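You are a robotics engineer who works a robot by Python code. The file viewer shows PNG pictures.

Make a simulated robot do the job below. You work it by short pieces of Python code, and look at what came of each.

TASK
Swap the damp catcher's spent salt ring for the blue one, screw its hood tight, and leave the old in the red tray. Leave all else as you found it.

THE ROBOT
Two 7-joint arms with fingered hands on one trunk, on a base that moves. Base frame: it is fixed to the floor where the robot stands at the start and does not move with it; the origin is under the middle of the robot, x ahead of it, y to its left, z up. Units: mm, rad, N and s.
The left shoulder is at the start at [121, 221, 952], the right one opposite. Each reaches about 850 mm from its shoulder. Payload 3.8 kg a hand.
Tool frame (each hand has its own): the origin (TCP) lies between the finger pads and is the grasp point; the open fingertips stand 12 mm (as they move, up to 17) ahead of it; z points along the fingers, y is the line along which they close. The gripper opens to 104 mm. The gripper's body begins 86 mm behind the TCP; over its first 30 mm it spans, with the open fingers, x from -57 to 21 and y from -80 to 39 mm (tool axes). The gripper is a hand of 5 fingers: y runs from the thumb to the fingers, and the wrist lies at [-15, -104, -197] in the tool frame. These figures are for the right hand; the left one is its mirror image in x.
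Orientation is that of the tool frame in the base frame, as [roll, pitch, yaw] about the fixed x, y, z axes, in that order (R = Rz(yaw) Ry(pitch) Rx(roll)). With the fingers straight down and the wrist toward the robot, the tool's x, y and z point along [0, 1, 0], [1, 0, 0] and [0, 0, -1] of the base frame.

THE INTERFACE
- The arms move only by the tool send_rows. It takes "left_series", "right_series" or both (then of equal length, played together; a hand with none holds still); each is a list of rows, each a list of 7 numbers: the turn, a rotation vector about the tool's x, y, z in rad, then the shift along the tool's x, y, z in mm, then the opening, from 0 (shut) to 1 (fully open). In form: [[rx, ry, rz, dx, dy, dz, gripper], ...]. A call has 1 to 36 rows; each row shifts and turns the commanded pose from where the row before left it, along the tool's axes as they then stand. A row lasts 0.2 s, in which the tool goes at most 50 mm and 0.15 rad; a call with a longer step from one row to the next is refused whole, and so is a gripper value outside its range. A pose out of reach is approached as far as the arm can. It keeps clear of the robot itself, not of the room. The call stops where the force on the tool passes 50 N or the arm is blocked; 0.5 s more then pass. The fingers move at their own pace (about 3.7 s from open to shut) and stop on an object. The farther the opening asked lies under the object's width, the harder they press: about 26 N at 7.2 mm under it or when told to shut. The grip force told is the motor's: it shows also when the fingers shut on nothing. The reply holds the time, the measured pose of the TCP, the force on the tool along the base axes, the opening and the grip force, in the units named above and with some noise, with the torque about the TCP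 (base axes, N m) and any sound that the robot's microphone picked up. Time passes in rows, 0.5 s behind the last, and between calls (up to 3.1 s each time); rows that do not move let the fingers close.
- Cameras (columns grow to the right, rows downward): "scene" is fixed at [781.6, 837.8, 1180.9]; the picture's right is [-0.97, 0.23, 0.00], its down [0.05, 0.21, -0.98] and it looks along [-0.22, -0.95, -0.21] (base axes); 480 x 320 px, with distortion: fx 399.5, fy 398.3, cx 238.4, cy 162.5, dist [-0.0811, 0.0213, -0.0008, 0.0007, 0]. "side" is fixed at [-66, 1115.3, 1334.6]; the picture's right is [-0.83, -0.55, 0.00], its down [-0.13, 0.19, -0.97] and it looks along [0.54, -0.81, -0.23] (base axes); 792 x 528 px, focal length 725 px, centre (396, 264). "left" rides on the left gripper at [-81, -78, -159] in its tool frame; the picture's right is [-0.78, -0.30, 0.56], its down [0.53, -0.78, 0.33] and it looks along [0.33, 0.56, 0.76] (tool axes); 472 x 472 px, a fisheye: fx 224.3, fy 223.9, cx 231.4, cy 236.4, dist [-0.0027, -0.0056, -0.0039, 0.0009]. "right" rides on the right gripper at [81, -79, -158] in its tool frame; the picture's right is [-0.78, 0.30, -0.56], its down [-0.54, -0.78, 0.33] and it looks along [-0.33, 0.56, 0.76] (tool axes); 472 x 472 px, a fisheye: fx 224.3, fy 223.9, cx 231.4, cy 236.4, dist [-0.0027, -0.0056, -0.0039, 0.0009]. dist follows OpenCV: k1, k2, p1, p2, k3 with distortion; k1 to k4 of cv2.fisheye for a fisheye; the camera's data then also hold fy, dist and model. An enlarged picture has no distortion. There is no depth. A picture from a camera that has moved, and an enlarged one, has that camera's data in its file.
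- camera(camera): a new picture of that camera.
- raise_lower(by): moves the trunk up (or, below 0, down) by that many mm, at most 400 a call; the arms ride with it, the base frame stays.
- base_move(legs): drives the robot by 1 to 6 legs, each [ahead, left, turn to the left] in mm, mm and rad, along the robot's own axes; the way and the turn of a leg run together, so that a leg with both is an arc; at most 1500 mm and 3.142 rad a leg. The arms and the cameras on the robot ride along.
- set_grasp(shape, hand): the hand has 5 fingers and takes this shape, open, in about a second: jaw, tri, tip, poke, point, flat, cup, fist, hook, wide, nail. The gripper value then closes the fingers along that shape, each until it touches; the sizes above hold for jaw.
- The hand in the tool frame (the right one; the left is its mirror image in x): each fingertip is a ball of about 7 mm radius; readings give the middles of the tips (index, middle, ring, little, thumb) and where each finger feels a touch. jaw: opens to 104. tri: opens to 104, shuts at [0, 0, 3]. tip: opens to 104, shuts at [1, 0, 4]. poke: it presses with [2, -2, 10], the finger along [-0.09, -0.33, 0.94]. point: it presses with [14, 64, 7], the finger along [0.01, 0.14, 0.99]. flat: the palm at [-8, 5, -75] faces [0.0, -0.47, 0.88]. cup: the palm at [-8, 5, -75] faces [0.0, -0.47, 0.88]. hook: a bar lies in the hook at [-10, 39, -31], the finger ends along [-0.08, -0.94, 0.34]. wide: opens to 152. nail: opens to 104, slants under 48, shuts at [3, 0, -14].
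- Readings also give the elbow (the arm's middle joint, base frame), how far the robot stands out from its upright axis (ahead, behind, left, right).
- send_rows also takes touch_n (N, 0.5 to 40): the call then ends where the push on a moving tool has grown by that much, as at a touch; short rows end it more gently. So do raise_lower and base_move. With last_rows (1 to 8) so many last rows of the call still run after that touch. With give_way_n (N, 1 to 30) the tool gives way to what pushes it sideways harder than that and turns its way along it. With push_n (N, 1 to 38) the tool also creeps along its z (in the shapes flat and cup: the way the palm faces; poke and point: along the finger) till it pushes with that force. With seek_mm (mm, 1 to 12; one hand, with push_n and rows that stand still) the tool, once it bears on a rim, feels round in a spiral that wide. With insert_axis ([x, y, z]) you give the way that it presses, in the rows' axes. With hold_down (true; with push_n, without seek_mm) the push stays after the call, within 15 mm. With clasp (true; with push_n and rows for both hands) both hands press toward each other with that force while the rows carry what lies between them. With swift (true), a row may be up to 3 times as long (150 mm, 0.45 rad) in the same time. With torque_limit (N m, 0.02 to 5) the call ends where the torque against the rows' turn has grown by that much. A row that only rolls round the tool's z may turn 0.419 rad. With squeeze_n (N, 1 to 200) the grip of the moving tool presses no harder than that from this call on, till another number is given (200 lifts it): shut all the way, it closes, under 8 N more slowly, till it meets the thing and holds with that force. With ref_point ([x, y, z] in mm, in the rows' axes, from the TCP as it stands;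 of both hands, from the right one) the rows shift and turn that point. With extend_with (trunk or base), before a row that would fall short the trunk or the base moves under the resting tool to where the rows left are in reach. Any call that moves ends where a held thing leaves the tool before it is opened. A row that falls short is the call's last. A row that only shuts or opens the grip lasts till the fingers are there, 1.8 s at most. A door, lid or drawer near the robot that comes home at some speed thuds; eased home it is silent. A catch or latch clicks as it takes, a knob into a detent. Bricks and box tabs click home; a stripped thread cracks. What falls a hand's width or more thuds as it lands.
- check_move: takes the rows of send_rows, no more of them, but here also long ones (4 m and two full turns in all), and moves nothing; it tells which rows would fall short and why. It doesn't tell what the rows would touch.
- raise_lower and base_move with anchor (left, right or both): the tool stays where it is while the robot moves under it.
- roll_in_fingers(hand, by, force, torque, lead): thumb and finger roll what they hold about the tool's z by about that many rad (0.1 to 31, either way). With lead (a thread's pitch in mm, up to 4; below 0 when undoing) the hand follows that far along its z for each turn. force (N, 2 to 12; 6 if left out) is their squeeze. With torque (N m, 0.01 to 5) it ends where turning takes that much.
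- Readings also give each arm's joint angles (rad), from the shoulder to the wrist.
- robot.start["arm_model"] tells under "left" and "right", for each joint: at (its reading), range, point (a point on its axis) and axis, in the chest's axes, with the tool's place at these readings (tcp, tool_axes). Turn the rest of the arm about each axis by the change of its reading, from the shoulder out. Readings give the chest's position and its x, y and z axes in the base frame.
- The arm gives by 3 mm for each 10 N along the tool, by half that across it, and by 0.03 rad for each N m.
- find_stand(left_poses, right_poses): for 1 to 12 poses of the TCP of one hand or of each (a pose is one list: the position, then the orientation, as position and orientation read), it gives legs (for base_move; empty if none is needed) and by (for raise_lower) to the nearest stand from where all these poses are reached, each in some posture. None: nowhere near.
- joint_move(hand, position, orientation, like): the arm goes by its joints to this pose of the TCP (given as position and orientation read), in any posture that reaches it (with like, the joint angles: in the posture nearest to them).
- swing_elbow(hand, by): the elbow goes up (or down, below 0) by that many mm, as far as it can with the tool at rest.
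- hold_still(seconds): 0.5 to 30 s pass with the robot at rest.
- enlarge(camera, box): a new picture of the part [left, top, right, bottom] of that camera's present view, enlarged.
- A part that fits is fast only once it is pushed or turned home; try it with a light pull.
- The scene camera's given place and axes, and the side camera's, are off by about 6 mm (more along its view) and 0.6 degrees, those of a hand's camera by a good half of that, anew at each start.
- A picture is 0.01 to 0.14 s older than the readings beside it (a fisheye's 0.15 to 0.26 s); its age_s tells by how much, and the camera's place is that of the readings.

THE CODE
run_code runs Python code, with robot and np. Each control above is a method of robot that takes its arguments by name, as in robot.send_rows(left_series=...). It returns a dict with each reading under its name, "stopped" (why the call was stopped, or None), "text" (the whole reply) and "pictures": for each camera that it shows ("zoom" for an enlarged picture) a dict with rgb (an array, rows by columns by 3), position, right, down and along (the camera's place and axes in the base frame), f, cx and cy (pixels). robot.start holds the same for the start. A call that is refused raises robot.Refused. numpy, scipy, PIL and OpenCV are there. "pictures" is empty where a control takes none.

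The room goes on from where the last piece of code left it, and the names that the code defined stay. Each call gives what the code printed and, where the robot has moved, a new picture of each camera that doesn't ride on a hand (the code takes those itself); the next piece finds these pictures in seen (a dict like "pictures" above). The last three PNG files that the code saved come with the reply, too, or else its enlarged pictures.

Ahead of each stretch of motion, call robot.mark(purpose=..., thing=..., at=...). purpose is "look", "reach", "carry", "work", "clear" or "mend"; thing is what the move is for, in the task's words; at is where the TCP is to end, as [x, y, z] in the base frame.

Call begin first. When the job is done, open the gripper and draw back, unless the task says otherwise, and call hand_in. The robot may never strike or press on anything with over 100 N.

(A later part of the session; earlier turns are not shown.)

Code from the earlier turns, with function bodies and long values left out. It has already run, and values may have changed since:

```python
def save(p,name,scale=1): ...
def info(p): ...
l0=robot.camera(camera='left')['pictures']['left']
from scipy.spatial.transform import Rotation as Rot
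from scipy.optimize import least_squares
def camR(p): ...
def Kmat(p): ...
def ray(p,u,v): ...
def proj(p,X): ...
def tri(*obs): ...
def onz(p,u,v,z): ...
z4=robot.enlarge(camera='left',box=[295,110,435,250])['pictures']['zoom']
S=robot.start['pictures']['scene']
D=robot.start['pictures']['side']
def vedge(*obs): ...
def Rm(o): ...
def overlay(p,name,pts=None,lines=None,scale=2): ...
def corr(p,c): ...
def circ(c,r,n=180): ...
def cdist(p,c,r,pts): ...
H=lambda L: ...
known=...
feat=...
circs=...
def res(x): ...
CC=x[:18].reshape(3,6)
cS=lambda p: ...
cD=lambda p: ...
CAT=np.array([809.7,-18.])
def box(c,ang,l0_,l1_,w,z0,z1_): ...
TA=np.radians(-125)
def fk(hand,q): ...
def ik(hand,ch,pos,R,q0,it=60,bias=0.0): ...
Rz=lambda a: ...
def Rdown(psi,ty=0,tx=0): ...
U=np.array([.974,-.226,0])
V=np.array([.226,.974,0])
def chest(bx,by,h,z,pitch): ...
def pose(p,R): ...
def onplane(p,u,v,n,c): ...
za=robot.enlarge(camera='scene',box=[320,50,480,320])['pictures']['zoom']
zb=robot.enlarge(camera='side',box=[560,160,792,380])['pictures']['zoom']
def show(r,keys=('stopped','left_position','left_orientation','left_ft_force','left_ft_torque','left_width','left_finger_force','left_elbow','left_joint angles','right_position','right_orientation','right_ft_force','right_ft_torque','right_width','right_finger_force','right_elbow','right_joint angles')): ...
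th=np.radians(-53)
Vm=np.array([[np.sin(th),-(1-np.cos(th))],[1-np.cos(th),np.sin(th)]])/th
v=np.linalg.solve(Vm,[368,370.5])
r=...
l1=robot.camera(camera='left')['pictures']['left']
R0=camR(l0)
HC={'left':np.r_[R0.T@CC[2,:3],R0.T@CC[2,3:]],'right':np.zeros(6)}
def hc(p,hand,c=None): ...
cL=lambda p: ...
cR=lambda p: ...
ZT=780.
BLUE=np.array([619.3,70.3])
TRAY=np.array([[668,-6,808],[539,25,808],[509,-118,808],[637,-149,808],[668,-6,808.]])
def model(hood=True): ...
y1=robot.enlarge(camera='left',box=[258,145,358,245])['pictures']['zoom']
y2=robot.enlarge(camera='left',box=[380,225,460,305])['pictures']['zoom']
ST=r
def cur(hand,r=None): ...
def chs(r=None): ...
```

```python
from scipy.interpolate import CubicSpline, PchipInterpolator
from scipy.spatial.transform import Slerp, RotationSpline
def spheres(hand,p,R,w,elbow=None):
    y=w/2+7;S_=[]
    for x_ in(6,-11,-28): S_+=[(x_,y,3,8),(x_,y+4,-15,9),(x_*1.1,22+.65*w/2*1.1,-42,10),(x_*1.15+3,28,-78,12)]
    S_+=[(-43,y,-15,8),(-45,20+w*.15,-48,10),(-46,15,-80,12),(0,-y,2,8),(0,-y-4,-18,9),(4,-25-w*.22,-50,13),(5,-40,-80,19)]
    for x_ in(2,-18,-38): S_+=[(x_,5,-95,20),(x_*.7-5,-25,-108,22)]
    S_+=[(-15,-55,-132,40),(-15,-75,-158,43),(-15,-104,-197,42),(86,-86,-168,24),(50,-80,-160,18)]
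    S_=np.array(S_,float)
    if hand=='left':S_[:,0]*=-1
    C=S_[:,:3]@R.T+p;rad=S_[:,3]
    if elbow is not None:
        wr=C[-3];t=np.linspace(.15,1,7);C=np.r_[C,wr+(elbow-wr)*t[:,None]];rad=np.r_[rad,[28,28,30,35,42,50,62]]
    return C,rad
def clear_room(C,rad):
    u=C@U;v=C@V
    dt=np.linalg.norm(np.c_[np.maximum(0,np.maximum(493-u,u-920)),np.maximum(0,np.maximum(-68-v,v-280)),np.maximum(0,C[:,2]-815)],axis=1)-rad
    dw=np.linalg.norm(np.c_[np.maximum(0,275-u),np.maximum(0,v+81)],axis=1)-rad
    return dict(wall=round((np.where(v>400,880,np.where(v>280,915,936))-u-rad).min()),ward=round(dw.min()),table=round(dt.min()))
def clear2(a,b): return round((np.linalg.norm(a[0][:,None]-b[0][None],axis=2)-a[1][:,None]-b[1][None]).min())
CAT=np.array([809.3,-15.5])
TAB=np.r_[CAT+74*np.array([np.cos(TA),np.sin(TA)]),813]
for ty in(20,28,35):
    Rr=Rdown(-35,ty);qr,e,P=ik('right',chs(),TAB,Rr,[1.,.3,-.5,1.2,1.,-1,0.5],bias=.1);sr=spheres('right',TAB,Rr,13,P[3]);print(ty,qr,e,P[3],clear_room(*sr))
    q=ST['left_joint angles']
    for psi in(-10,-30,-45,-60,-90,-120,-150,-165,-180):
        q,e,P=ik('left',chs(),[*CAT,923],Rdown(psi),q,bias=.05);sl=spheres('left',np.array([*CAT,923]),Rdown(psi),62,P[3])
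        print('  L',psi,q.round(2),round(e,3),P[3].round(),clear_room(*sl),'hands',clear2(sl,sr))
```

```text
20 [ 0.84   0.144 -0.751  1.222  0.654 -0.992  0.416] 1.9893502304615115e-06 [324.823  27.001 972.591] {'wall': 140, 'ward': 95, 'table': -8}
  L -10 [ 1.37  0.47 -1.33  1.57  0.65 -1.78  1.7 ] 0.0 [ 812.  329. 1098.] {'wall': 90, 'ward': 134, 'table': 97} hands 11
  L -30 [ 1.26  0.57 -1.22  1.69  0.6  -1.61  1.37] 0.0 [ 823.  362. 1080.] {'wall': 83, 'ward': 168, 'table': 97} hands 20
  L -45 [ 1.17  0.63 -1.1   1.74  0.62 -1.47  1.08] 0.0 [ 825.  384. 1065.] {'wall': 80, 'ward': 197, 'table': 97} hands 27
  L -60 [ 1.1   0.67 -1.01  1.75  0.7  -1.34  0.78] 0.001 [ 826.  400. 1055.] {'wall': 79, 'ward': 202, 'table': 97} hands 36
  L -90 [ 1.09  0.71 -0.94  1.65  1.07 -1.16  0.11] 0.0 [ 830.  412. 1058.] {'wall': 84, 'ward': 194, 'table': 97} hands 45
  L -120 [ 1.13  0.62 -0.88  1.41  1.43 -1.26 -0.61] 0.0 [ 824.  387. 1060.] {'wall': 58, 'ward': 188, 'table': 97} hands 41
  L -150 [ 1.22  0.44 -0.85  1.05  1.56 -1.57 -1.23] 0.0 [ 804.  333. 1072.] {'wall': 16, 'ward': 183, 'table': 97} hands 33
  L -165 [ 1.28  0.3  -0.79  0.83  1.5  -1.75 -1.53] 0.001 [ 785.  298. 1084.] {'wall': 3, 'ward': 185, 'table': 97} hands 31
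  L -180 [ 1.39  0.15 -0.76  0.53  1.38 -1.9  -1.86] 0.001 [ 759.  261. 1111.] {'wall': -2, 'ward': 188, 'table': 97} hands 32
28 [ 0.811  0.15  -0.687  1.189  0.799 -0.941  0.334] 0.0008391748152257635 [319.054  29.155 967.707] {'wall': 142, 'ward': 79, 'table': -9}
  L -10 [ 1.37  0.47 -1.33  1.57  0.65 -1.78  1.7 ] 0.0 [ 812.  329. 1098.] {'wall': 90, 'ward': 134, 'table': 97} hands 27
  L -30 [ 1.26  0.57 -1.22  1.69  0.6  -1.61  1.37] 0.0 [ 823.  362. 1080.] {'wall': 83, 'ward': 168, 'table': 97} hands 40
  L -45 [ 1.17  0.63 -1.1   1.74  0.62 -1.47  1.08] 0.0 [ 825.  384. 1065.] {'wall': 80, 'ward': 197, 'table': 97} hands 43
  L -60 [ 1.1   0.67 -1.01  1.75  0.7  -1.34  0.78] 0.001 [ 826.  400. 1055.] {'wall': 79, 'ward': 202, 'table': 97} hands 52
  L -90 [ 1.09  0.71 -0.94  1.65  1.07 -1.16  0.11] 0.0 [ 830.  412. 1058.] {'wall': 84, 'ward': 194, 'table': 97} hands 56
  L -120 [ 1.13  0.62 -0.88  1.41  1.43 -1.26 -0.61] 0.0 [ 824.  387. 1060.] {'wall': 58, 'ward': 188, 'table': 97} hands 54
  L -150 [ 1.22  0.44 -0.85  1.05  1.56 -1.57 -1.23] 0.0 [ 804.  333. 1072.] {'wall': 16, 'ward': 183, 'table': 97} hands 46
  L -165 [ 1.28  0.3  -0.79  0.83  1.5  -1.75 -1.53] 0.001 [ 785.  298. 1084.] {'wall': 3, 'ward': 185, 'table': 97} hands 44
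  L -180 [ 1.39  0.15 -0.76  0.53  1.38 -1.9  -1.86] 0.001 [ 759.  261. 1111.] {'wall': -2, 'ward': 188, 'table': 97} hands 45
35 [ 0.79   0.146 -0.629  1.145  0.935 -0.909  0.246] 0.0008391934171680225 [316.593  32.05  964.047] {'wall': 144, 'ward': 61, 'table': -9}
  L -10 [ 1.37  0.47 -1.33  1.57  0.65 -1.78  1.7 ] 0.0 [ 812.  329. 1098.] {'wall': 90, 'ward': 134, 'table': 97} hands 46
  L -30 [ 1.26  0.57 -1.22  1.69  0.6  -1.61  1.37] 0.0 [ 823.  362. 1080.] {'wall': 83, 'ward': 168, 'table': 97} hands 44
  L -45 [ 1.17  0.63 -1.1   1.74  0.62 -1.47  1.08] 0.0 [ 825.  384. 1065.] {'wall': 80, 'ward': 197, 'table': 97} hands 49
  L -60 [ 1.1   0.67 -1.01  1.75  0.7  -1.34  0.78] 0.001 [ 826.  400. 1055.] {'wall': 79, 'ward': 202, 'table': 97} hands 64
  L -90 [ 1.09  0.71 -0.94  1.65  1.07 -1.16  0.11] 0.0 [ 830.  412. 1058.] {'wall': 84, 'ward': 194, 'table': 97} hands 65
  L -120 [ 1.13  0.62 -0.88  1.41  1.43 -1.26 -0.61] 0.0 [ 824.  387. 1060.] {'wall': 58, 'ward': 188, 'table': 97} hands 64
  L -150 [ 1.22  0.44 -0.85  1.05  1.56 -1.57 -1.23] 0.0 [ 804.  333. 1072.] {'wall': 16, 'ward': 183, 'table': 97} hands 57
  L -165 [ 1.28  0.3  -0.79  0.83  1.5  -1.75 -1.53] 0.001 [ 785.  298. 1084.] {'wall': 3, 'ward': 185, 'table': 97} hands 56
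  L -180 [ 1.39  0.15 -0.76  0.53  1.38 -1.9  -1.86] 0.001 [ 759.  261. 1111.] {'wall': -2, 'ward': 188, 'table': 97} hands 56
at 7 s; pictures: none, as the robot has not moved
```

```python
def ease(n,a=0.25):
    t=(np.arange(n)+.5)/n;v=np.minimum(1,np.minimum(t,1-t)/a);s=np.cumsum(v);return s/s[-1]
def path(wps,n=None,step=40.,rstep=.12,a=.25):
    """wps: (pos,R,opening mm); smooth, eased"""
    P=np.array([w[0] for w in wps],float);Rs=Rot.from_matrix([w[1] for w in wps]);W=np.array([w[2] for w in wps],float)
    d=np.maximum(np.maximum(np.linalg.norm(np.diff(P,axis=0),axis=1)/step,(Rs[:-1].inv()*Rs[1:]).magnitude()/rstep),1e-3);k=np.r_[0,np.cumsum(d)]
    fp=PchipInterpolator(k,P);Rr=Rs[len(wps)//2];fr=PchipInterpolator(k,(Rr.inv()*Rs).as_rotvec());fw=PchipInterpolator(k,W)
    kk=np.linspace(0,k[-1],400);RR=Rot.from_rotvec(fr(kk))
    dd=np.r_[0,np.cumsum(np.maximum(np.maximum(np.linalg.norm(np.diff(fp(kk),axis=0),axis=1)/step,(RR[:-1].inv()*RR[1:]).magnitude()/rstep),1e-6))]
    n=n or max(2,int(np.ceil(dd[-1]/(1-a))));s=np.interp(ease(n,a)*dd[-1],dd,kk)
    return [wps[0]]+[(fp(x),(Rr*Rot.from_rotvec(fr(x))).as_matrix(),float(fw(x))) for x in s]
def rows(ps):
    return [[*map(float,Rot.from_matrix(a[1].T@b[1]).as_rotvec()),*map(float,a[1].T@(np.array(b[0])-a[0])),float(np.clip(b[2]/104,0,1))] for a,b in zip(ps[:-1],ps[1:])]
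def sim(hand,ps,every=2,pr=True):
    q=ST[hand+'_joint angles'];out=[]
    for i,(p,R,w) in enumerate(ps):
        q,e,P=ik(hand,chs(),p,R,q,bias=.01);s=spheres(hand,np.array(p),R,w,P[3]);out.append(s)
        if pr and(i%every==0 or i==len(ps)-1):print(hand[0],i,np.round(p),q.round(2),round(e,3),P[3].round(),clear_room(*s))
    return out
def rb(a,l,z): return np.array([365.5,373.8,0])+Rz(-53)@np.array([a,l,z],float)
RT=Rdown(-35,28)
pr,Rr0=cur('right');pl,Rl0=cur('left')
PRE=TAB-70*RT[:,2]
wr=[(pr,Rr0,104),(rb(150,-235,690),Rdown(-62,0,-15),104),(rb(330,-200,860),Rdown(-52,8,5),80),(rb(490,-100,915),Rdown(-40,20,3),55),(PRE,RT,46)]
print(Rot.from_matrix(Rdown(-62).T@Rr0).as_euler('YXZ',degrees=True))
wr[1]=(rb(150,-235,690),Rdown(-65,0,18),104);wr[2]=(rb(330,-200,860),Rdown(-52,8,-3),80);wr[3]=(rb(490,-100,915),Rdown(-40,20,-3),55)
pR=path(wr,n=28);pL=path([(pl,Rl0,104),(np.array([*CAT,985.]),Rdown(-140),70)],n=28)
sR=sim('right',pR);sL=sim('left',pL,7);print(min(clear2(a,b) for a,b in zip(sR,sL)))
print(np.linalg.norm(np.array(rows(pR))[:,3:6],axis=1).max(),np.linalg.norm(np.array(rows(pR))[:,:3],axis=1).max())
print(robot.check_move(left_series=rows(pL),right_series=rows(pR))['text'])
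```

```text
[27.433 40.255 29.879]
r 0 [201. 275. 612.] [-1.1   0.3  -0.    2.11  0.38 -0.95  0.59] 0.0 [  -4.  357. 1050.] {'wall': 696, 'ward': 307, 'table': 253}
r 2 [203. 267. 614.] [-1.1   0.31 -0.01  2.13  0.35 -0.95  0.61] 0.0 [  -6.  354. 1050.] {'wall': 692, 'ward': 303, 'table': 249}
r 4 [211. 241. 622.] [-1.09  0.32 -0.01  2.18  0.25 -0.96  0.62] 0.0 [  -7.  352. 1048.] {'wall': 680, 'ward': 292, 'table': 237}
r 6 [226. 197. 640.] [-1.07  0.33 -0.02  2.27  0.11 -0.99  0.63] 0.0 [  -6.  348. 1043.] {'wall': 660, 'ward': 252, 'table': 218}
r 8 [254. 136. 673.] [-1.02  0.36 -0.02  2.38 -0.02 -1.01  0.6 ] 0.0 [  -6.  335. 1031.] {'wall': 635, 'ward': 190, 'table': 197}
r 10 [290.  83. 720.] [-0.96  0.42  0.03  2.49  0.02 -1.01  0.56] 0.0 [ -12.  312. 1022.] {'wall': 614, 'ward': 146, 'table': 171}
r 12 [328.  44. 779.] [-0.82  0.49  0.07  2.51  0.14 -1.01  0.53] 0.088 [ -9. 274. 998.] {'wall': 572, 'ward': 120, 'table': 129}
r 14 [373.  10. 835.] [-0.57  0.68  0.07  2.51  0.33 -1.09  0.61] 0.134 [ -4. 192. 982.] {'wall': 523, 'ward': 101, 'table': 85}
r 16 [432. -25. 875.] [-0.23  0.89 -0.06  2.51  0.51 -1.2   0.76] 0.044 [ 16. 101. 990.] {'wall': 460, 'ward': 84, 'table': 58}
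r 18 [501. -54. 902.] [ 0.16  0.82 -0.26  2.36  0.66 -1.27  0.7 ] 0.0 [ 73.  52. 972.] {'wall': 390, 'ward': 68, 'table': 71}
r 20 [577. -77. 915.] [ 0.47  0.65 -0.42  2.1   0.76 -1.27  0.61] 0.0 [147.  21. 961.] {'wall': 314, 'ward': 56, 'table': 81}
r 22 [652. -92. 908.] [ 0.66  0.47 -0.53  1.8   0.79 -1.22  0.52] 0.0 [218.   8. 961.] {'wall': 240, 'ward': 52, 'table': 72}
r 24 [ 706. -100.  892.] [ 0.78  0.33 -0.59  1.53  0.82 -1.16  0.43] 0.0 [269.   7. 969.] {'wall': 186, 'ward': 51, 'table': 55}
r 26 [ 738. -102.  880.] [ 0.84  0.24 -0.61  1.36  0.83 -1.11  0.37] 0.0 [300.   9. 977.] {'wall': 154, 'ward': 49, 'table': 41}
r 28 [ 748. -103.  875.] [ 0.86  0.2  -0.61  1.29  0.83 -1.09  0.34] 0.0 [311.  11. 980.] {'wall': 144, 'ward': 48, 'table': 36}
l 0 [ 805.  152. 1024.] [ 1.46  1.29 -1.18  2.34  1.1  -1.41  1.04] 0.0 [ 851.  554. 1164.] {'wall': 85, 'ward': 357, 'table': 198}
l 7 [ 805.  124. 1018.] [ 1.3   1.23 -1.03  2.23  1.16 -1.3   0.73] 0.0 [ 853.  539. 1144.] {'wall': 83, 'ward': 323, 'table': 192}
l 14 [ 807.   68. 1005.] [ 1.2   1.02 -0.93  1.92  1.38 -1.22  0.05] 0.0 [ 855.  486. 1112.] {'wall': 86, 'ward': 266, 'table': 179}
l 21 [809.  12. 992.] [ 1.22  0.7  -0.86  1.49  1.56 -1.4  -0.63] 0.0 [ 839.  399. 1088.] {'wall': 35, 'ward': 209, 'table': 166}
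l 28 [809. -16. 985.] [ 1.26  0.49 -0.78  1.2   1.53 -1.57 -0.96] 0.0 [ 815.  343. 1085.] {'wall': 28, 'ward': 181, 'table': 159}
67
39.93598466156254 0.11146922995452656
right hand would fall short: row 11, 12, 13, 14 (row 11: joint 4 at its end (1 is at the shoulder); short by 31.0 mm and 0.07 rad; another posture of the arm reaches the last pose; with extend_with the robot looks for a place from which the rows are in reach)
left fingertips at the last pose, as now bent (base frame): [[761.0, -49.0, 984.0], [772.0, -63.0, 983.0], [782.0, -76.0, 987.0], [794.0, -86.0, 1006.0], [855.0, 21.0, 985.0]]
right fingertips at the last pose, as now bent (base frame): [[801.0, -132.0, 875.0], [793.0, -145.0, 866.0], [783.0, -158.0, 861.0], [769.0, -175.0, 871.0], [702.0, -70.0, 873.0]]
at 7 s; pictures: scene, side
```

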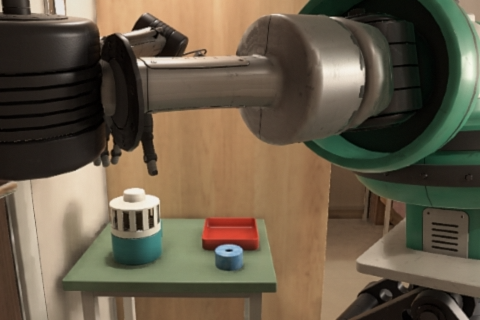

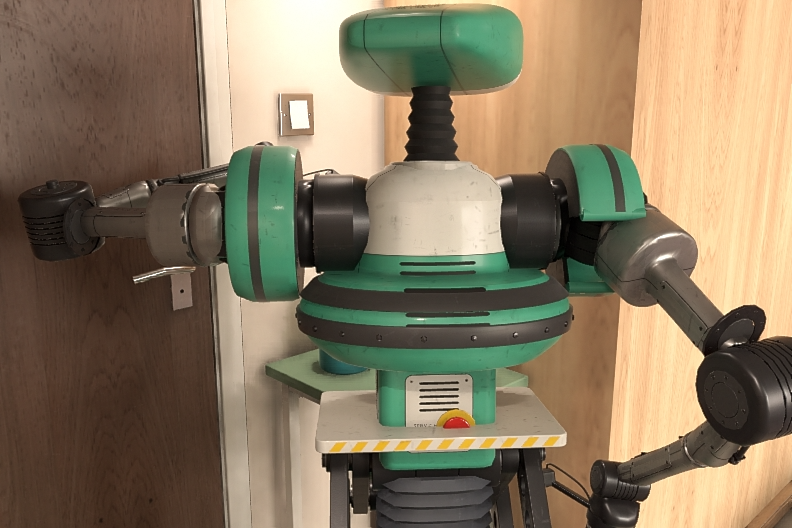

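```python
def fkb(hand,q):
    p,R,_,_=fk(hand,q);cp,cRm=chs();return cRm@p+cp,Rot.from_matrix(cRm@R).as_matrix()
PRE=TAB+[0,0,60]+12*np.array([np.cos(TA),np.sin(TA),0])
wr=[(pr,Rr0,104),(*fkb('right',[-0.62,0.31,-0.1,2.2,0.4,-0.9,0.55]),104),(*fkb('right',[-0.02,0.35,-0.3,2.22,0.55,-0.9,0.48]),80),(*fkb('right',[0.5,0.35,-0.52,1.95,0.7,-1.1,0.45]),55),(PRE,RT,46)]
pR=path(wr,n=26);pL=path([(pl,Rl0,104),(np.array([*CAT,975.]),Rdown(-138),70)],n=26)
sR=sim('right',pR);sL=sim('left',pL,13);print(min(clear2(a,b) for a,b in zip(sR,sL)))
print(np.linalg.norm(np.array(rows(pR))[:,3:6],axis=1).max(),np.linalg.norm(np.array(rows(pR))[:,:3],axis=1).max())
print(robot.check_move(left_series=rows(pL),right_series=rows(pR))['text'])
```

```text
r 0 [201. 275. 612.] [-1.1   0.3  -0.    2.11  0.38 -0.95  0.59] 0.0 [  -4.  357. 1050.] {'wall': 696, 'ward': 307, 'table': 253}
r 2 [210. 266. 612.] [-1.08  0.31 -0.01  2.11  0.38 -0.95  0.6 ] 0.0 [  -5.  353. 1046.] {'wall': 689, 'ward': 300, 'table': 246}
r 4 [236. 239. 615.] [-1.03  0.32 -0.02  2.13  0.38 -0.94  0.61] 0.0 [  -2.  344. 1033.] {'wall': 669, 'ward': 281, 'table': 226}
r 6 [280. 195. 625.] [-0.94  0.34 -0.03  2.16  0.38 -0.94  0.62] 0.0 [   5.  330. 1011.] {'wall': 637, 'ward': 248, 'table': 194}
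r 8 [339. 142. 647.] [-0.8   0.35 -0.06  2.19  0.39 -0.92  0.62] 0.0 [ 18. 309. 984.] {'wall': 592, 'ward': 204, 'table': 149}
r 10 [401.  97. 677.] [-0.66  0.35 -0.1   2.2   0.39 -0.89  0.6 ] 0.0 [ 35. 285. 957.] {'wall': 518, 'ward': 177, 'table': 75}
r 12 [462.  63. 720.] [-0.52  0.36 -0.16  2.22  0.41 -0.85  0.58] 0.0 [ 53. 259. 936.] {'wall': 448, 'ward': 160, 'table': 5}
r 14 [513.  40. 780.] [-0.39  0.38 -0.19  2.27  0.45 -0.83  0.56] 0.0 [ 69. 232. 922.] {'wall': 392, 'ward': 150, 'table': -10}
r 16 [564.  21. 841.] [-0.21  0.39 -0.25  2.28  0.5  -0.85  0.55] 0.0 [ 97. 192. 908.] {'wall': 340, 'ward': 142, 'table': 8}
r 18 [625.   2. 893.] [ 0.09  0.39 -0.36  2.18  0.57 -0.92  0.5 ] 0.0 [149. 130. 901.] {'wall': 280, 'ward': 135, 'table': 57}
r 20 [692. -15. 923.] [ 0.51  0.32 -0.51  1.92  0.69 -1.12  0.43] 0.0 [235.  55. 926.] {'wall': 217, 'ward': 123, 'table': 92}
r 22 [737. -53. 904.] [ 0.72  0.21 -0.56  1.58  0.74 -1.15  0.37] 0.0 [290.  33. 953.] {'wall': 166, 'ward': 93, 'table': 68}
r 24 [755. -78. 881.] [ 0.8   0.15 -0.56  1.37  0.75 -1.13  0.35] 0.0 [316.  28. 967.] {'wall': 143, 'ward': 74, 'table': 43}
r 26 [760. -86. 873.] [ 0.82  0.13 -0.56  1.3   0.74 -1.12  0.34] 0.0 [324.  27. 972.] {'wall': 136, 'ward': 68, 'table': 34}
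l 0 [ 805.  152. 1024.] [ 1.46  1.29 -1.18  2.34  1.1  -1.41  1.04] 0.0 [ 851.  554. 1164.] {'wall': 85, 'ward': 357, 'table': 198}
l 13 [ 807.   68. 1000.] [ 1.21  1.03 -0.95  1.93  1.37 -1.2   0.07] 0.0 [ 855.  488. 1113.] {'wall': 88, 'ward': 266, 'table': 174}
l 26 [809. -16. 975.] [ 1.24  0.51 -0.81  1.22  1.54 -1.53 -0.93] 0.0 [ 817.  350. 1082.] {'wall': 30, 'ward': 182, 'table': 149}
34
41.11734215922172 0.12262008689210857
right hand would fall short: row 2, 3, 4, 5, 6, 7, 8, 9, 10, 11, 12, 13, 14, 15, 16, 17, 18, 19 (row 2: the arm would meet the robot's body; short by 8.0 mm and 0.017 rad; another posture of the arm reaches the last pose; with extend_with the robot looks for a place from which the rows are in reach)
left fingertips at the last pose, as now bent (base frame): [[762.0, -51.0, 974.0], [773.0, -64.0, 973.0], [784.0, -77.0, 977.0], [796.0, -86.0, 996.0], [853.0, 23.0, 975.0]]
right fingertips at the last pose, as now bent (base frame): [[813.0, -115.0, 873.0], [805.0, -127.0, 864.0], [795.0, -141.0, 859.0], [781.0, -158.0, 869.0], [714.0, -53.0, 871.0]]
at 7 s; pictures: scene, side
```

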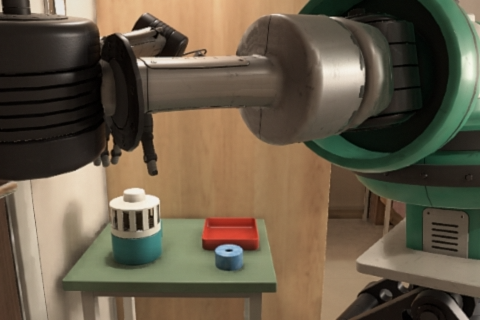

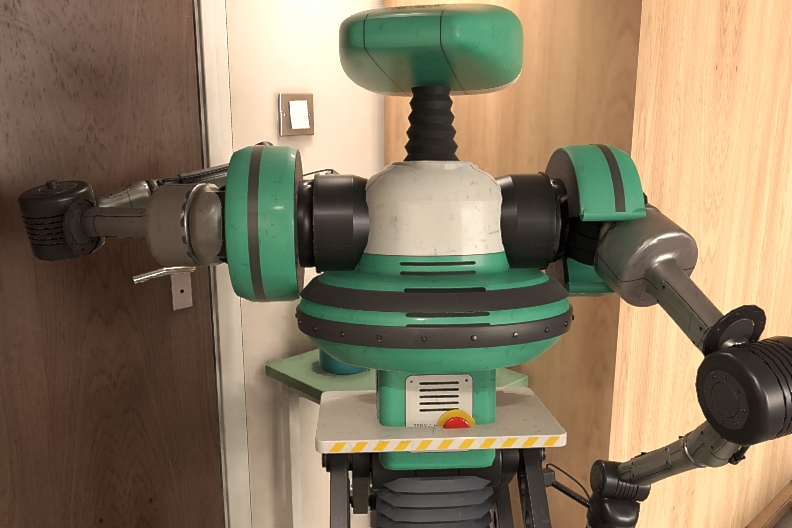

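```python
wr=[(pr,Rr0,104),(np.array([260,130,660.]),Rdown(-68,8,12),104),(np.array([385,20,790.]),Rdown(-56,14,-24),80),(np.array([540,-35,900.]),Rdown(-44,20,-20),55),(PRE,RT,46)]
pR=path(wr,n=27);pL=path([(pl,Rl0,104),(np.array([*CAT,980.]),Rdown(-138),70)],n=27)
sR=sim('right',pR);sL=sim('left',pL,13);print(min(clear2(a,b) for a,b in zip(sR,sL)))
print(np.linalg.norm(np.array(rows(pR))[:,3:6],axis=1).max(),np.linalg.norm(np.array(rows(pR))[:,:3],axis=1).max())
print(robot.check_move(left_series=rows(pL),right_series=rows(pR))['text'])
```

```text
r 0 [201. 275. 612.] [-1.1   0.3  -0.    2.11  0.38 -0.95  0.59] 0.0 [  -4.  357. 1050.] {'wall': 696, 'ward': 307, 'table': 253}
r 2 [203. 266. 612.] [-1.1   0.31 -0.01  2.12  0.36 -0.93  0.6 ] 0.0 [  -7.  354. 1050.] {'wall': 694, 'ward': 304, 'table': 251}
r 4 [209. 238. 616.] [-1.1   0.32  0.    2.16  0.29 -0.88  0.6 ] 0.0 [  -8.  352. 1051.] {'wall': 689, 'ward': 296, 'table': 246}
r 6 [226. 194. 630.] [-1.11  0.32  0.02  2.22  0.18 -0.8   0.59] 0.0 [  -9.  352. 1053.] {'wall': 680, 'ward': 249, 'table': 237}
r 8 [255. 137. 656.] [-1.11  0.3   0.04  2.3   0.05 -0.65  0.56] 0.0 [  -5.  357. 1052.] {'wall': 668, 'ward': 193, 'table': 225}
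r 10 [291.  92. 692.] [-1.11  0.24  0.06  2.35 -0.04 -0.45  0.54] 0.0 [   5.  371. 1051.] {'wall': 624, 'ward': 156, 'table': 181}
r 12 [335.  53. 740.] [-1.08  0.17  0.05  2.39 -0.1  -0.26  0.52] 0.0 [  21.  383. 1042.] {'wall': 577, 'ward': 133, 'table': 134}
r 14 [392.  17. 796.] [-0.95  0.22  0.01  2.47 -0.08 -0.33  0.5 ] 0.0 [  24.  356. 1009.] {'wall': 517, 'ward': 117, 'table': 74}
r 16 [452.  -8. 854.] [-0.64  0.36 -0.04  2.51  0.08 -0.64  0.5 ] 0.033 [ 35. 281. 955.] {'wall': 454, 'ward': 109, 'table': 49}
r 18 [523. -30. 898.] [-0.22  0.41 -0.16  2.47  0.24 -1.    0.53] 0.0 [ 90. 188. 911.] {'wall': 381, 'ward': 103, 'table': 61}
r 20 [607. -53. 899.] [ 0.19  0.36 -0.32  2.18  0.39 -1.12  0.51] 0.0 [171. 113. 902.] {'wall': 294, 'ward': 93, 'table': 66}
r 22 [683. -71. 892.] [ 0.49  0.25 -0.43  1.82  0.54 -1.17  0.44] 0.0 [247.  67. 921.] {'wall': 217, 'ward': 82, 'table': 58}
r 24 [732. -81. 881.] [ 0.69  0.15 -0.47  1.51  0.64 -1.17  0.37] 0.0 [300.  46. 946.] {'wall': 166, 'ward': 77, 'table': 44}
r 26 [757. -85. 874.] [ 0.78  0.09 -0.49  1.33  0.68 -1.16  0.31] 0.0 [327.  39. 964.] {'wall': 139, 'ward': 69, 'table': 35}
r 27 [760. -86. 873.] [ 0.8   0.08 -0.49  1.3   0.69 -1.15  0.3 ] 0.0 [331.  38. 966.] {'wall': 136, 'ward': 68, 'table': 34}
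l 0 [ 805.  152. 1024.] [ 1.46  1.29 -1.18  2.34  1.1  -1.41  1.04] 0.0 [ 851.  554. 1164.] {'wall': 85, 'ward': 357, 'table': 198}
l 13 [ 807.   73. 1003.] [ 1.21  1.04 -0.95  1.96  1.35 -1.21  0.12] 0.0 [ 856.  493. 1115.] {'wall': 92, 'ward': 270, 'table': 177}
l 26 [809. -15. 980.] [ 1.25  0.51 -0.81  1.23  1.54 -1.53 -0.92] 0.0 [ 819.  350. 1084.] {'wall': 31, 'ward': 182, 'table': 154}
l 27 [809. -16. 980.] [ 1.25  0.5  -0.8   1.22  1.53 -1.54 -0.93] 0.0 [ 817.  348. 1083.] {'wall': 30, 'ward': 182, 'table': 154}
54
43.73757624519313 0.13121455101170945
right hand would fall short: row 15, 16, 17 (row 15: joint 4 at its end (1 is at the shoulder); short by 10.0 mm and 0.017 rad; another posture of the arm reaches the last pose; with extend_with the robot looks for a place from which the rows are in reach)
left fingertips at the last pose, as now bent (base frame): [[762.0, -51.0, 979.0], [773.0, -64.0, 978.0], [784.0, -77.0, 982.0], [796.0, -87.0, 1001.0], [853.0, 23.0, 980.0]]
right fingertips at the last pose, as now bent (base frame): [[813.0, -115.0, 873.0], [805.0, -127.0, 864.0], [795.0, -141.0, 859.0], [781.0, -158.0, 869.0], [714.0, -52.0, 871.0]]
at 7 s; pictures: scene, side
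```

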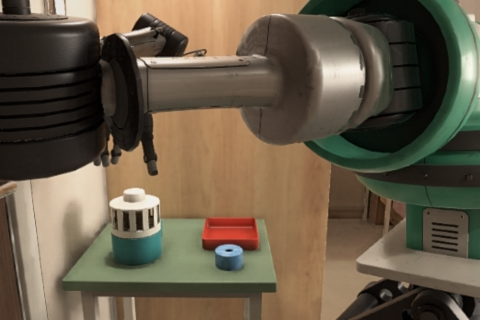

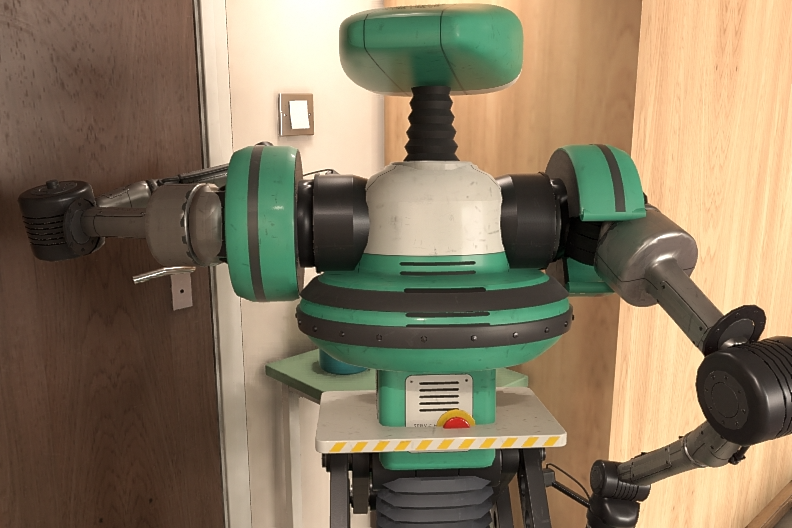

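```python
wr[2]=(np.array([405,0,783.]),Rdown(-56,14,-24),80);wr[3]=(np.array([555,-45,885.]),Rdown(-44,20,-18),55)
pR=path(wr,n=27)
sR=sim('right',pR,3);print(min(clear2(a,b) for a,b in zip(sR,sL)),min(clear_room(*s)['table'] for s in sR))
c=robot.check_move(left_series=rows(pL),right_series=rows(pR));print(c['text'][:200])
CMD={}
def go(left=None,right=None,quiet=False,**kw):
    global ST
    a={}
    if left is not None:a['left_series']=rows(left);CMD['left']=left[-1]
    if right is not None:a['right_series']=rows(right);CMD['right']=right[-1]
    r=robot.send_rows(**a,**kw);ST=r
    if not quiet:
        hs=[h for h,x in(('left',left),('right',right)) if x is not None]
        for ln in r['text'].split('\n'):
            if any(s in ln for s in('_shape','stands out','chest axes','trunk travel','robot x','_fingertips')):continue
            if any(ln.startswith(h) for h in('left','right') if h not in hs) and not('_ft_' in ln):continue
            print(ln)
    return r
if 'fall short' not in c['text']:
    robot.mark(purpose='reach',thing="damp catcher's tab and its hood's knob",at=[809,-16,922])
    r=go(pL,pR)
    l2=robot.camera(camera='left')['pictures']['left'];r2=robot.camera(camera='right')['pictures']['right']
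    overlay(cL(l2),'a.png',lines=model());overlay(cR(r2),'b.png',lines=model())
```

```text
r 0 [201. 275. 612.] [-1.1   0.3  -0.    2.11  0.38 -0.95  0.59] 0.0 [  -4.  357. 1050.] {'wall': 696, 'ward': 307, 'table': 253}
r 3 [205. 256. 614.] [-1.11  0.32 -0.    2.14  0.33 -0.91  0.6 ] 0.0 [  -8.  353. 1052.] {'wall': 693, 'ward': 302, 'table': 250}
r 6 [224. 198. 630.] [-1.12  0.32  0.02  2.23  0.18 -0.79  0.59] 0.0 [  -9.  354. 1056.] {'wall': 682, 'ward': 254, 'table': 240}
r 9 [271. 114. 669.] [-1.1   0.28  0.05  2.32  0.01 -0.58  0.55] 0.0 [  -2.  361. 1050.] {'wall': 647, 'ward': 173, 'table': 204}
r 12 [339.  43. 729.] [-1.02  0.19  0.04  2.36 -0.09 -0.33  0.52] 0.0 [  23.  372. 1026.] {'wall': 570, 'ward': 124, 'table': 127}
r 15 [428. -10. 803.] [-0.75  0.26 -0.03  2.43 -0.04 -0.47  0.5 ] 0.0 [ 39. 319. 969.] {'wall': 475, 'ward': 100, 'table': 33}
r 18 [526. -38. 879.] [-0.2   0.4  -0.18  2.41  0.23 -0.97  0.52] 0.0 [ 94. 188. 909.] {'wall': 376, 'ward': 96, 'table': 43}
r 21 [649. -66. 884.] [ 0.36  0.3  -0.38  1.96  0.47 -1.14  0.47] 0.0 [213.  87. 908.] {'wall': 251, 'ward': 84, 'table': 52}
r 24 [732. -81. 877.] [ 0.68  0.15 -0.47  1.5   0.63 -1.17  0.36] 0.0 [300.  47. 945.] {'wall': 166, 'ward': 76, 'table': 40}
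r 27 [760. -86. 873.] [ 0.79  0.08 -0.49  1.3   0.69 -1.15  0.3 ] 0.0 [331.  39. 966.] {'wall': 136, 'ward': 68, 'table': 34}
54 24
every row is in reach
left fingertips at the last pose, as now bent (base frame): [[762.0, -51.0, 979.0], [773.0, -64.0, 978.0], [784.0, -77.0, 982.0], [796.0, -87.0, 1001.0], [853.0, 23.0, 980.0]]
ri
clock: 12.6
left_position: [809.0, -15.7, 980.3]
left_orientation: [-3.139, 0.003, -0.835]
left_ft_force: [-0.1, 0.5, -0.3]
left_ft_torque: [0.01, -0.01, -0.03]
left_width: 68.3
left_finger_force: 0.0
left_joint angles: [1.442, 0.616, -1.159, 1.229, 1.808, -1.365, -0.939]
left_elbow: [836.1, 364.5, 1128.7]
right_position: [761.8, -85.5, 872.0]
right_orientation: [-3.138, -0.491, 0.96]
right_ft_force: [0.9, 0.0, 0.3]
right_ft_torque: [0.03, 0.03, -0.03]
right_width: 46.1
right_finger_force: 0.2
right_joint angles: [0.887, 0.211, -0.695, 1.299, 0.843, -1.054, 0.414]
right_elbow: [317.2, 9.5, 984.8]
left joints allow a turn about the tool's z of: [0.873, -3.665]
right joints allow a turn about the tool's z of: [1.571, -1.047]
chest position: [368.8, 372.7, 1179.2]
at 13 s; pictures: scene, side, a.png, b.png
```

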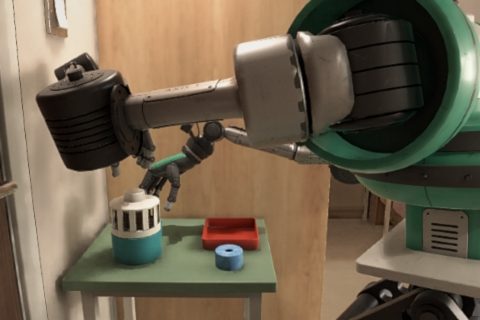

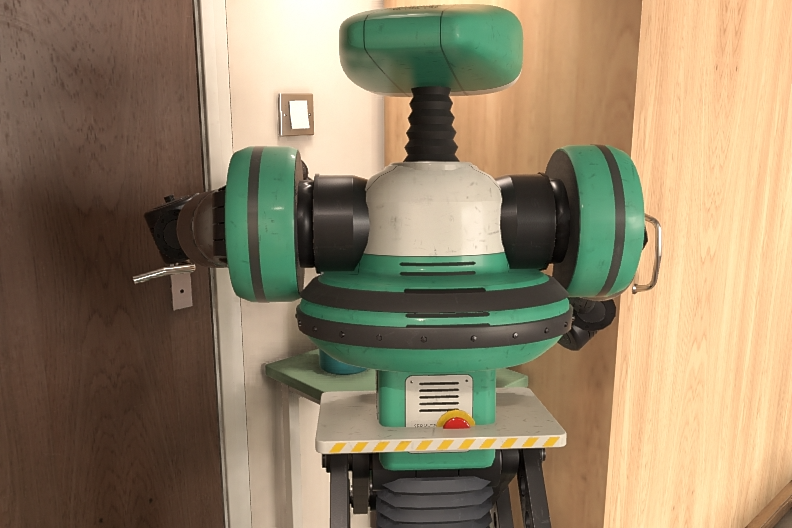

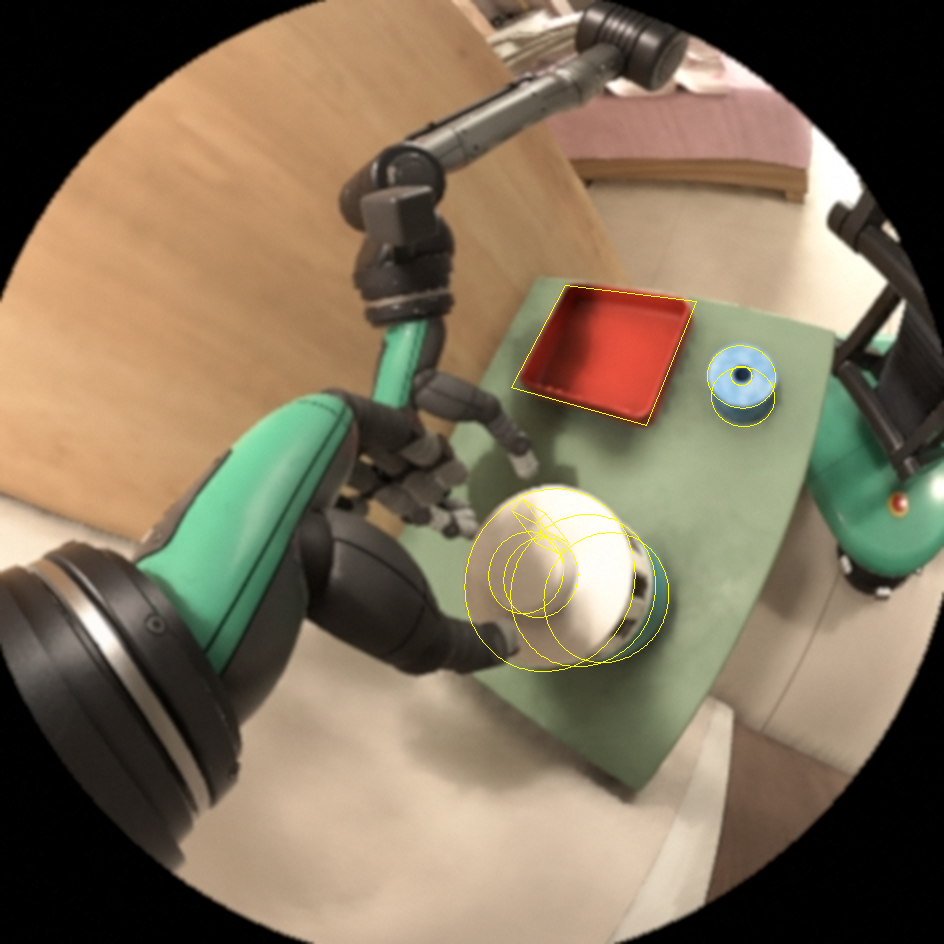

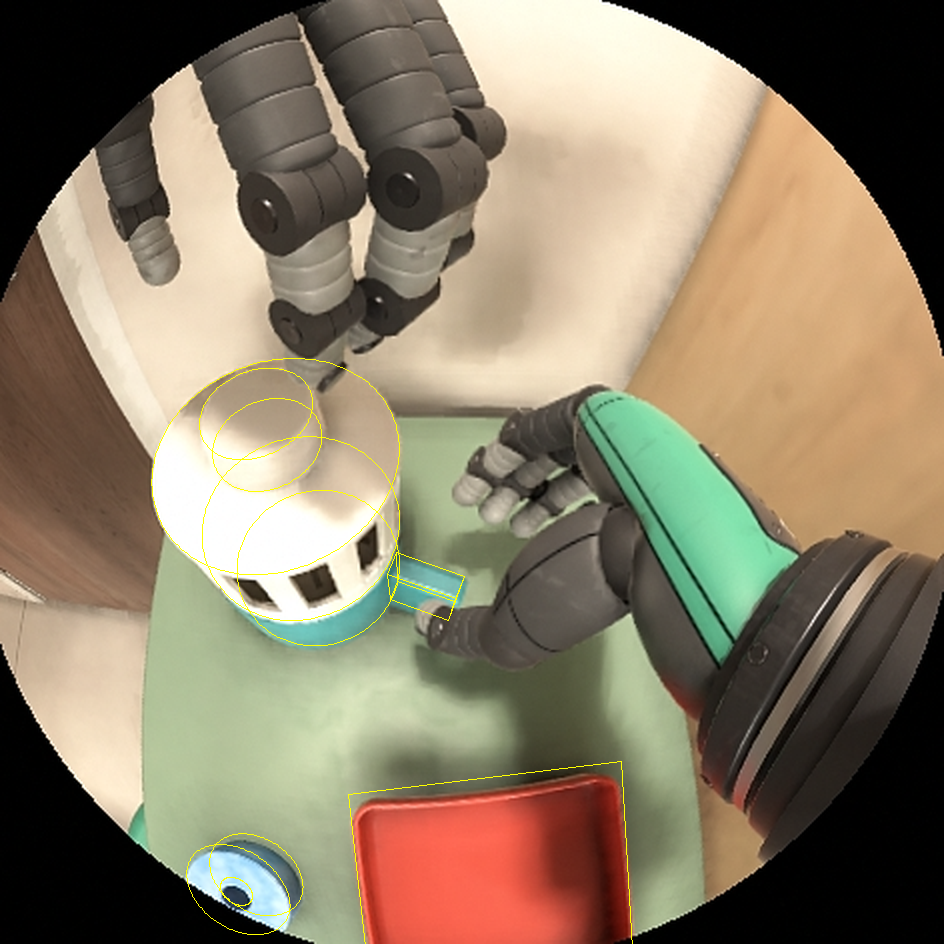

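```python
y3=robot.enlarge(camera='left',box=[222,230,342,350])['pictures']['zoom'];overlay(cL(y3),'a.png',lines=model())
y4=robot.enlarge(camera='right',box=[70,165,245,340])['pictures']['zoom'];overlay(cR(y4),'b.png',lines=model())
y5=robot.enlarge(camera='left',box=[330,150,410,230])['pictures']['zoom'];overlay(cL(y5),'c.png',lines=model())
print(ST['left_fingertips'],ST['right_fingertips'])
```

```text
[[-6.1, 41.8, 3.8], [11.1, 41.6, 3.9], [26.5, 42.9, -0.2], [43.5, 44.4, -12.9], [0.0, -43.1, 3.3]] [[5.6, 30.3, 3.8], [-11.4, 29.2, 4.1], [-27.2, 31.5, 0.0], [-43.3, 32.0, -12.6], [-0.7, -30.9, 3.2]]
at 13 s; pictures: a.png, b.png, c.png
```

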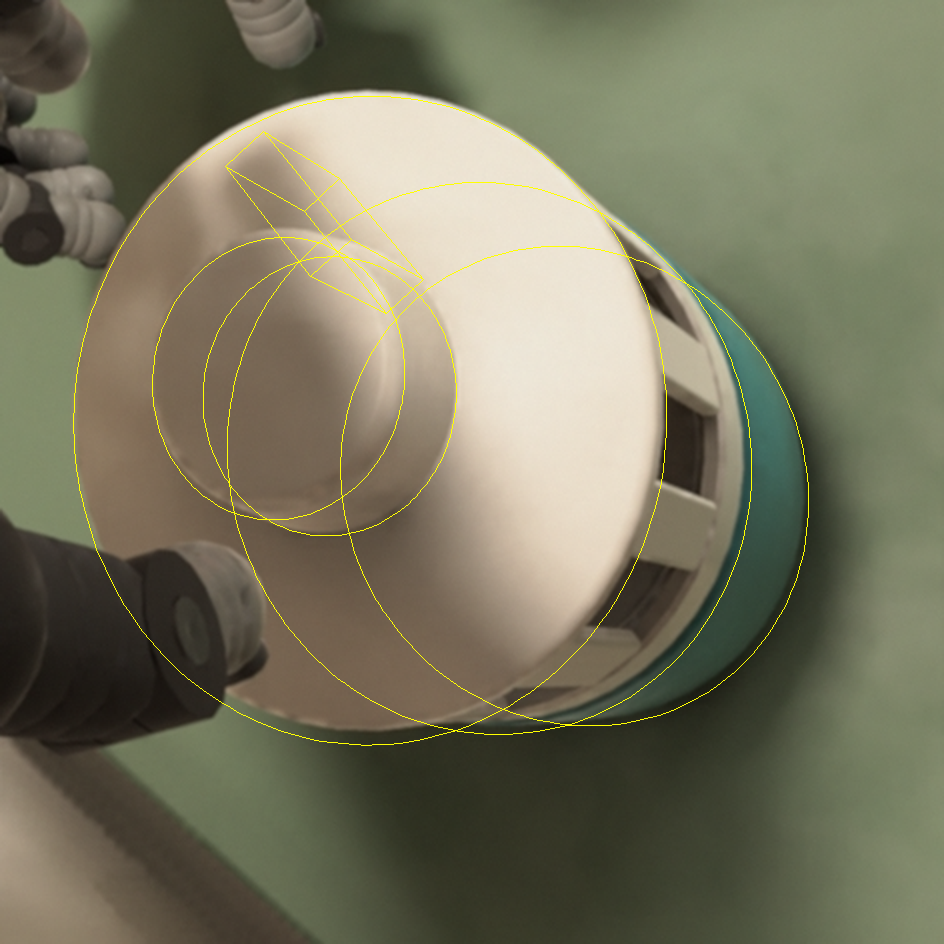

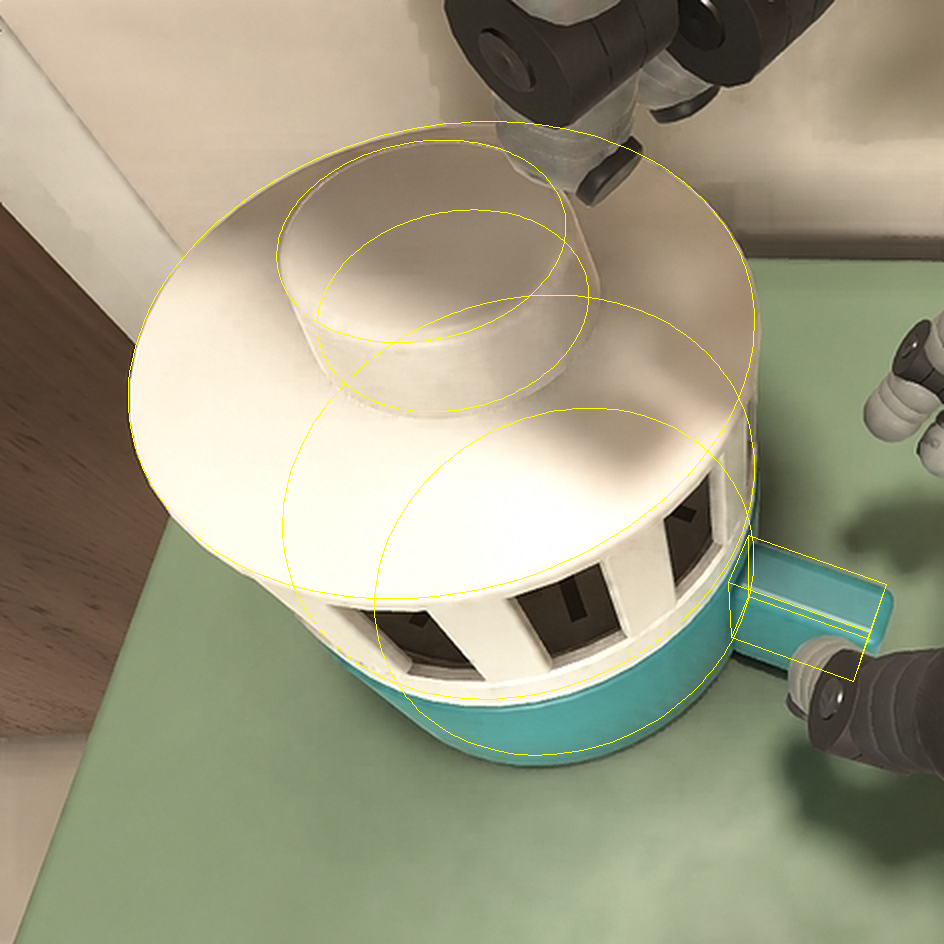

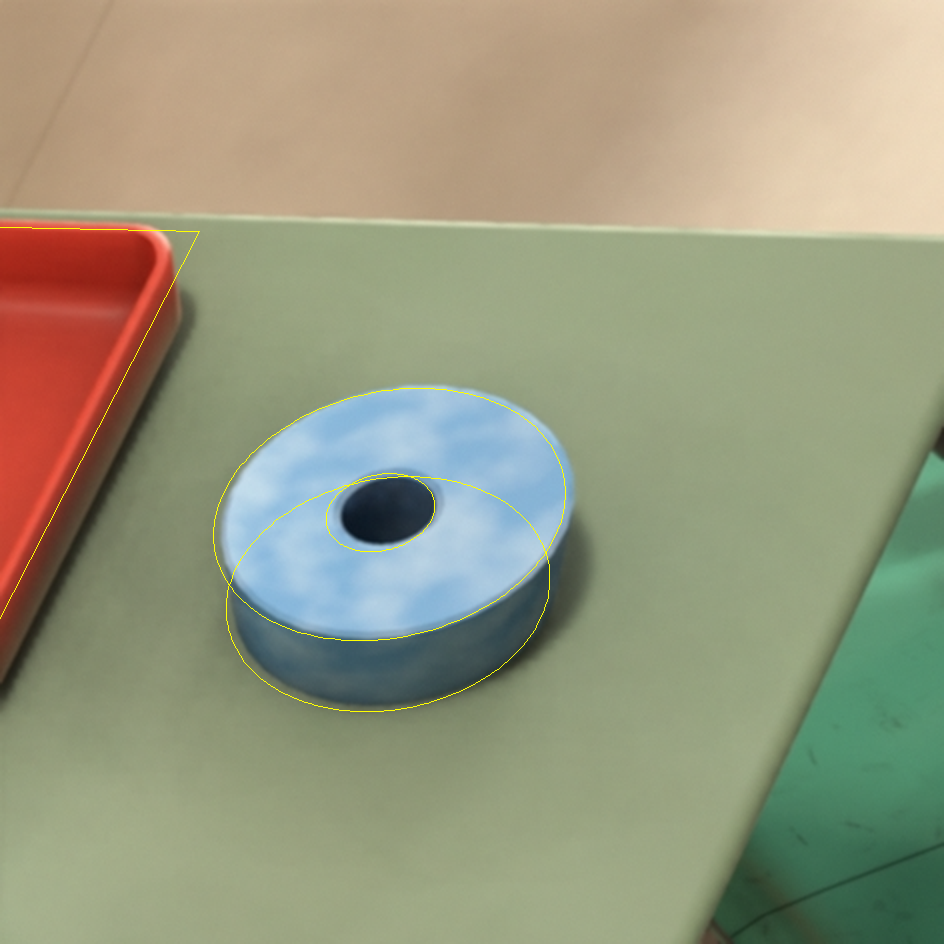

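```python
def tipsb(hand,r=None):
    r=r or ST;p,R=cur(hand,r);return p+np.array(r[hand+'_fingertips'])@R.T
tl,tr=tipsb('left'),tipsb('right')
def cam(i,p,C): return corr(p,C[i]) if i<2 else hc(p,None,C[i])
known2=known+[(3,y4,tr[0],H([(893,412)])[0]),(3,y4,tr[4],H([(826,673)])[0]),(2,y3,tr[4],H([(279,32)])[0]),(3,r2,tl[4],H([(157,262)])[0])]
c2={k:list(v) for k,v in circs.items() if k!='kb'}
c2['top']+=[(2,y3,H([(370,90),(73,420),(370,730),(661,400),(590,625),(130,232),(590,198)])),(3,y4,H([(490,124),(128,400),(200,540),(400,603),(600,552),(760,320),(250,208),(700,195)])),(2,y1,H([(445,172),(91,480),(300,664),(560,550),(640,290),(200,265)]))]
c2['seam']+=[(2,y3,H([(745,470),(680,645),(700,310)])),(3,y4,H([(480,706),(600,682),(700,605)])),(2,y1,H([(410,785),(560,745),(670,650)]))]
c2['bot']+=[(2,y3,H([(804,490),(740,660),(750,335)])),(3,y4,H([(530,766),(650,735),(420,730)])),(2,y1,H([(490,876),(650,820),(749,650)]))]
bl=feat['blue']+[(2,y2,H([(307,386)])[0]),(2,y5,H([(388,507)])[0]),(3,r2,H([(236,896)])[0])]
def res2(x):
    C=x[:24].reshape(4,6);B=x[24:27];g=x[27:];r=[]
    for i,s in enumerate((1,1,.55,.55)): r+=list(C[i,:3]/(4*s))+list(C[i,3:]/(0.007*s))
    for i,p,X,uv in known2: r+=list((proj(cam(i,p,C),X)[0]-uv)/p['f']*np.linalg.norm(X-p['position'])/1.2)
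    for i,p,uv in bl: r+=list((proj(cam(i,p,C),B)[0]-uv)/p['f']*np.linalg.norm(B-p['position'])/1.5)
    for j,k in enumerate(c2):
        c=np.array([g[0],g[1],g[2+2*j]])
        for i,p,pts in c2[k]: r+=list(cdist(cam(i,p,C),c,g[3+2*j],pts)/p['f']*np.linalg.norm(c-p['position'])/1.2)
    return np.array(r)
x0=np.r_[CC[0],CC[1],HC['left'],HC['right'],*BLUE,813.7,*CAT,905,53.5,843,54,782,54]
s2=least_squares(res2,x0,x_scale=np.r_[np.tile([1,1,1,.001,.001,.001],4),np.ones(len(x0)-24)],loss='soft_l1')
print(s2.cost,s2.x[:24].reshape(4,6),s2.x[24:]);print(np.abs(res2(s2.x)).max())
```

```text
17.899232849925806 [[-0.655 -3.892 -2.14   0.008  0.004 -0.001]
 [-4.546 -1.163  0.85  -0.002 -0.003 -0.   ]
 [-0.053 -0.395  0.559 -0.01  -0.001 -0.001]
 [-1.971  0.399  1.919  0.004  0.001 -0.   ]] [618.815  71.369 813.626 808.992 -15.062 904.583  53.323 842.459  53.752 783.861  54.717]
2.569273599857916
at 13 s; pictures: none, as the robot has not moved
```

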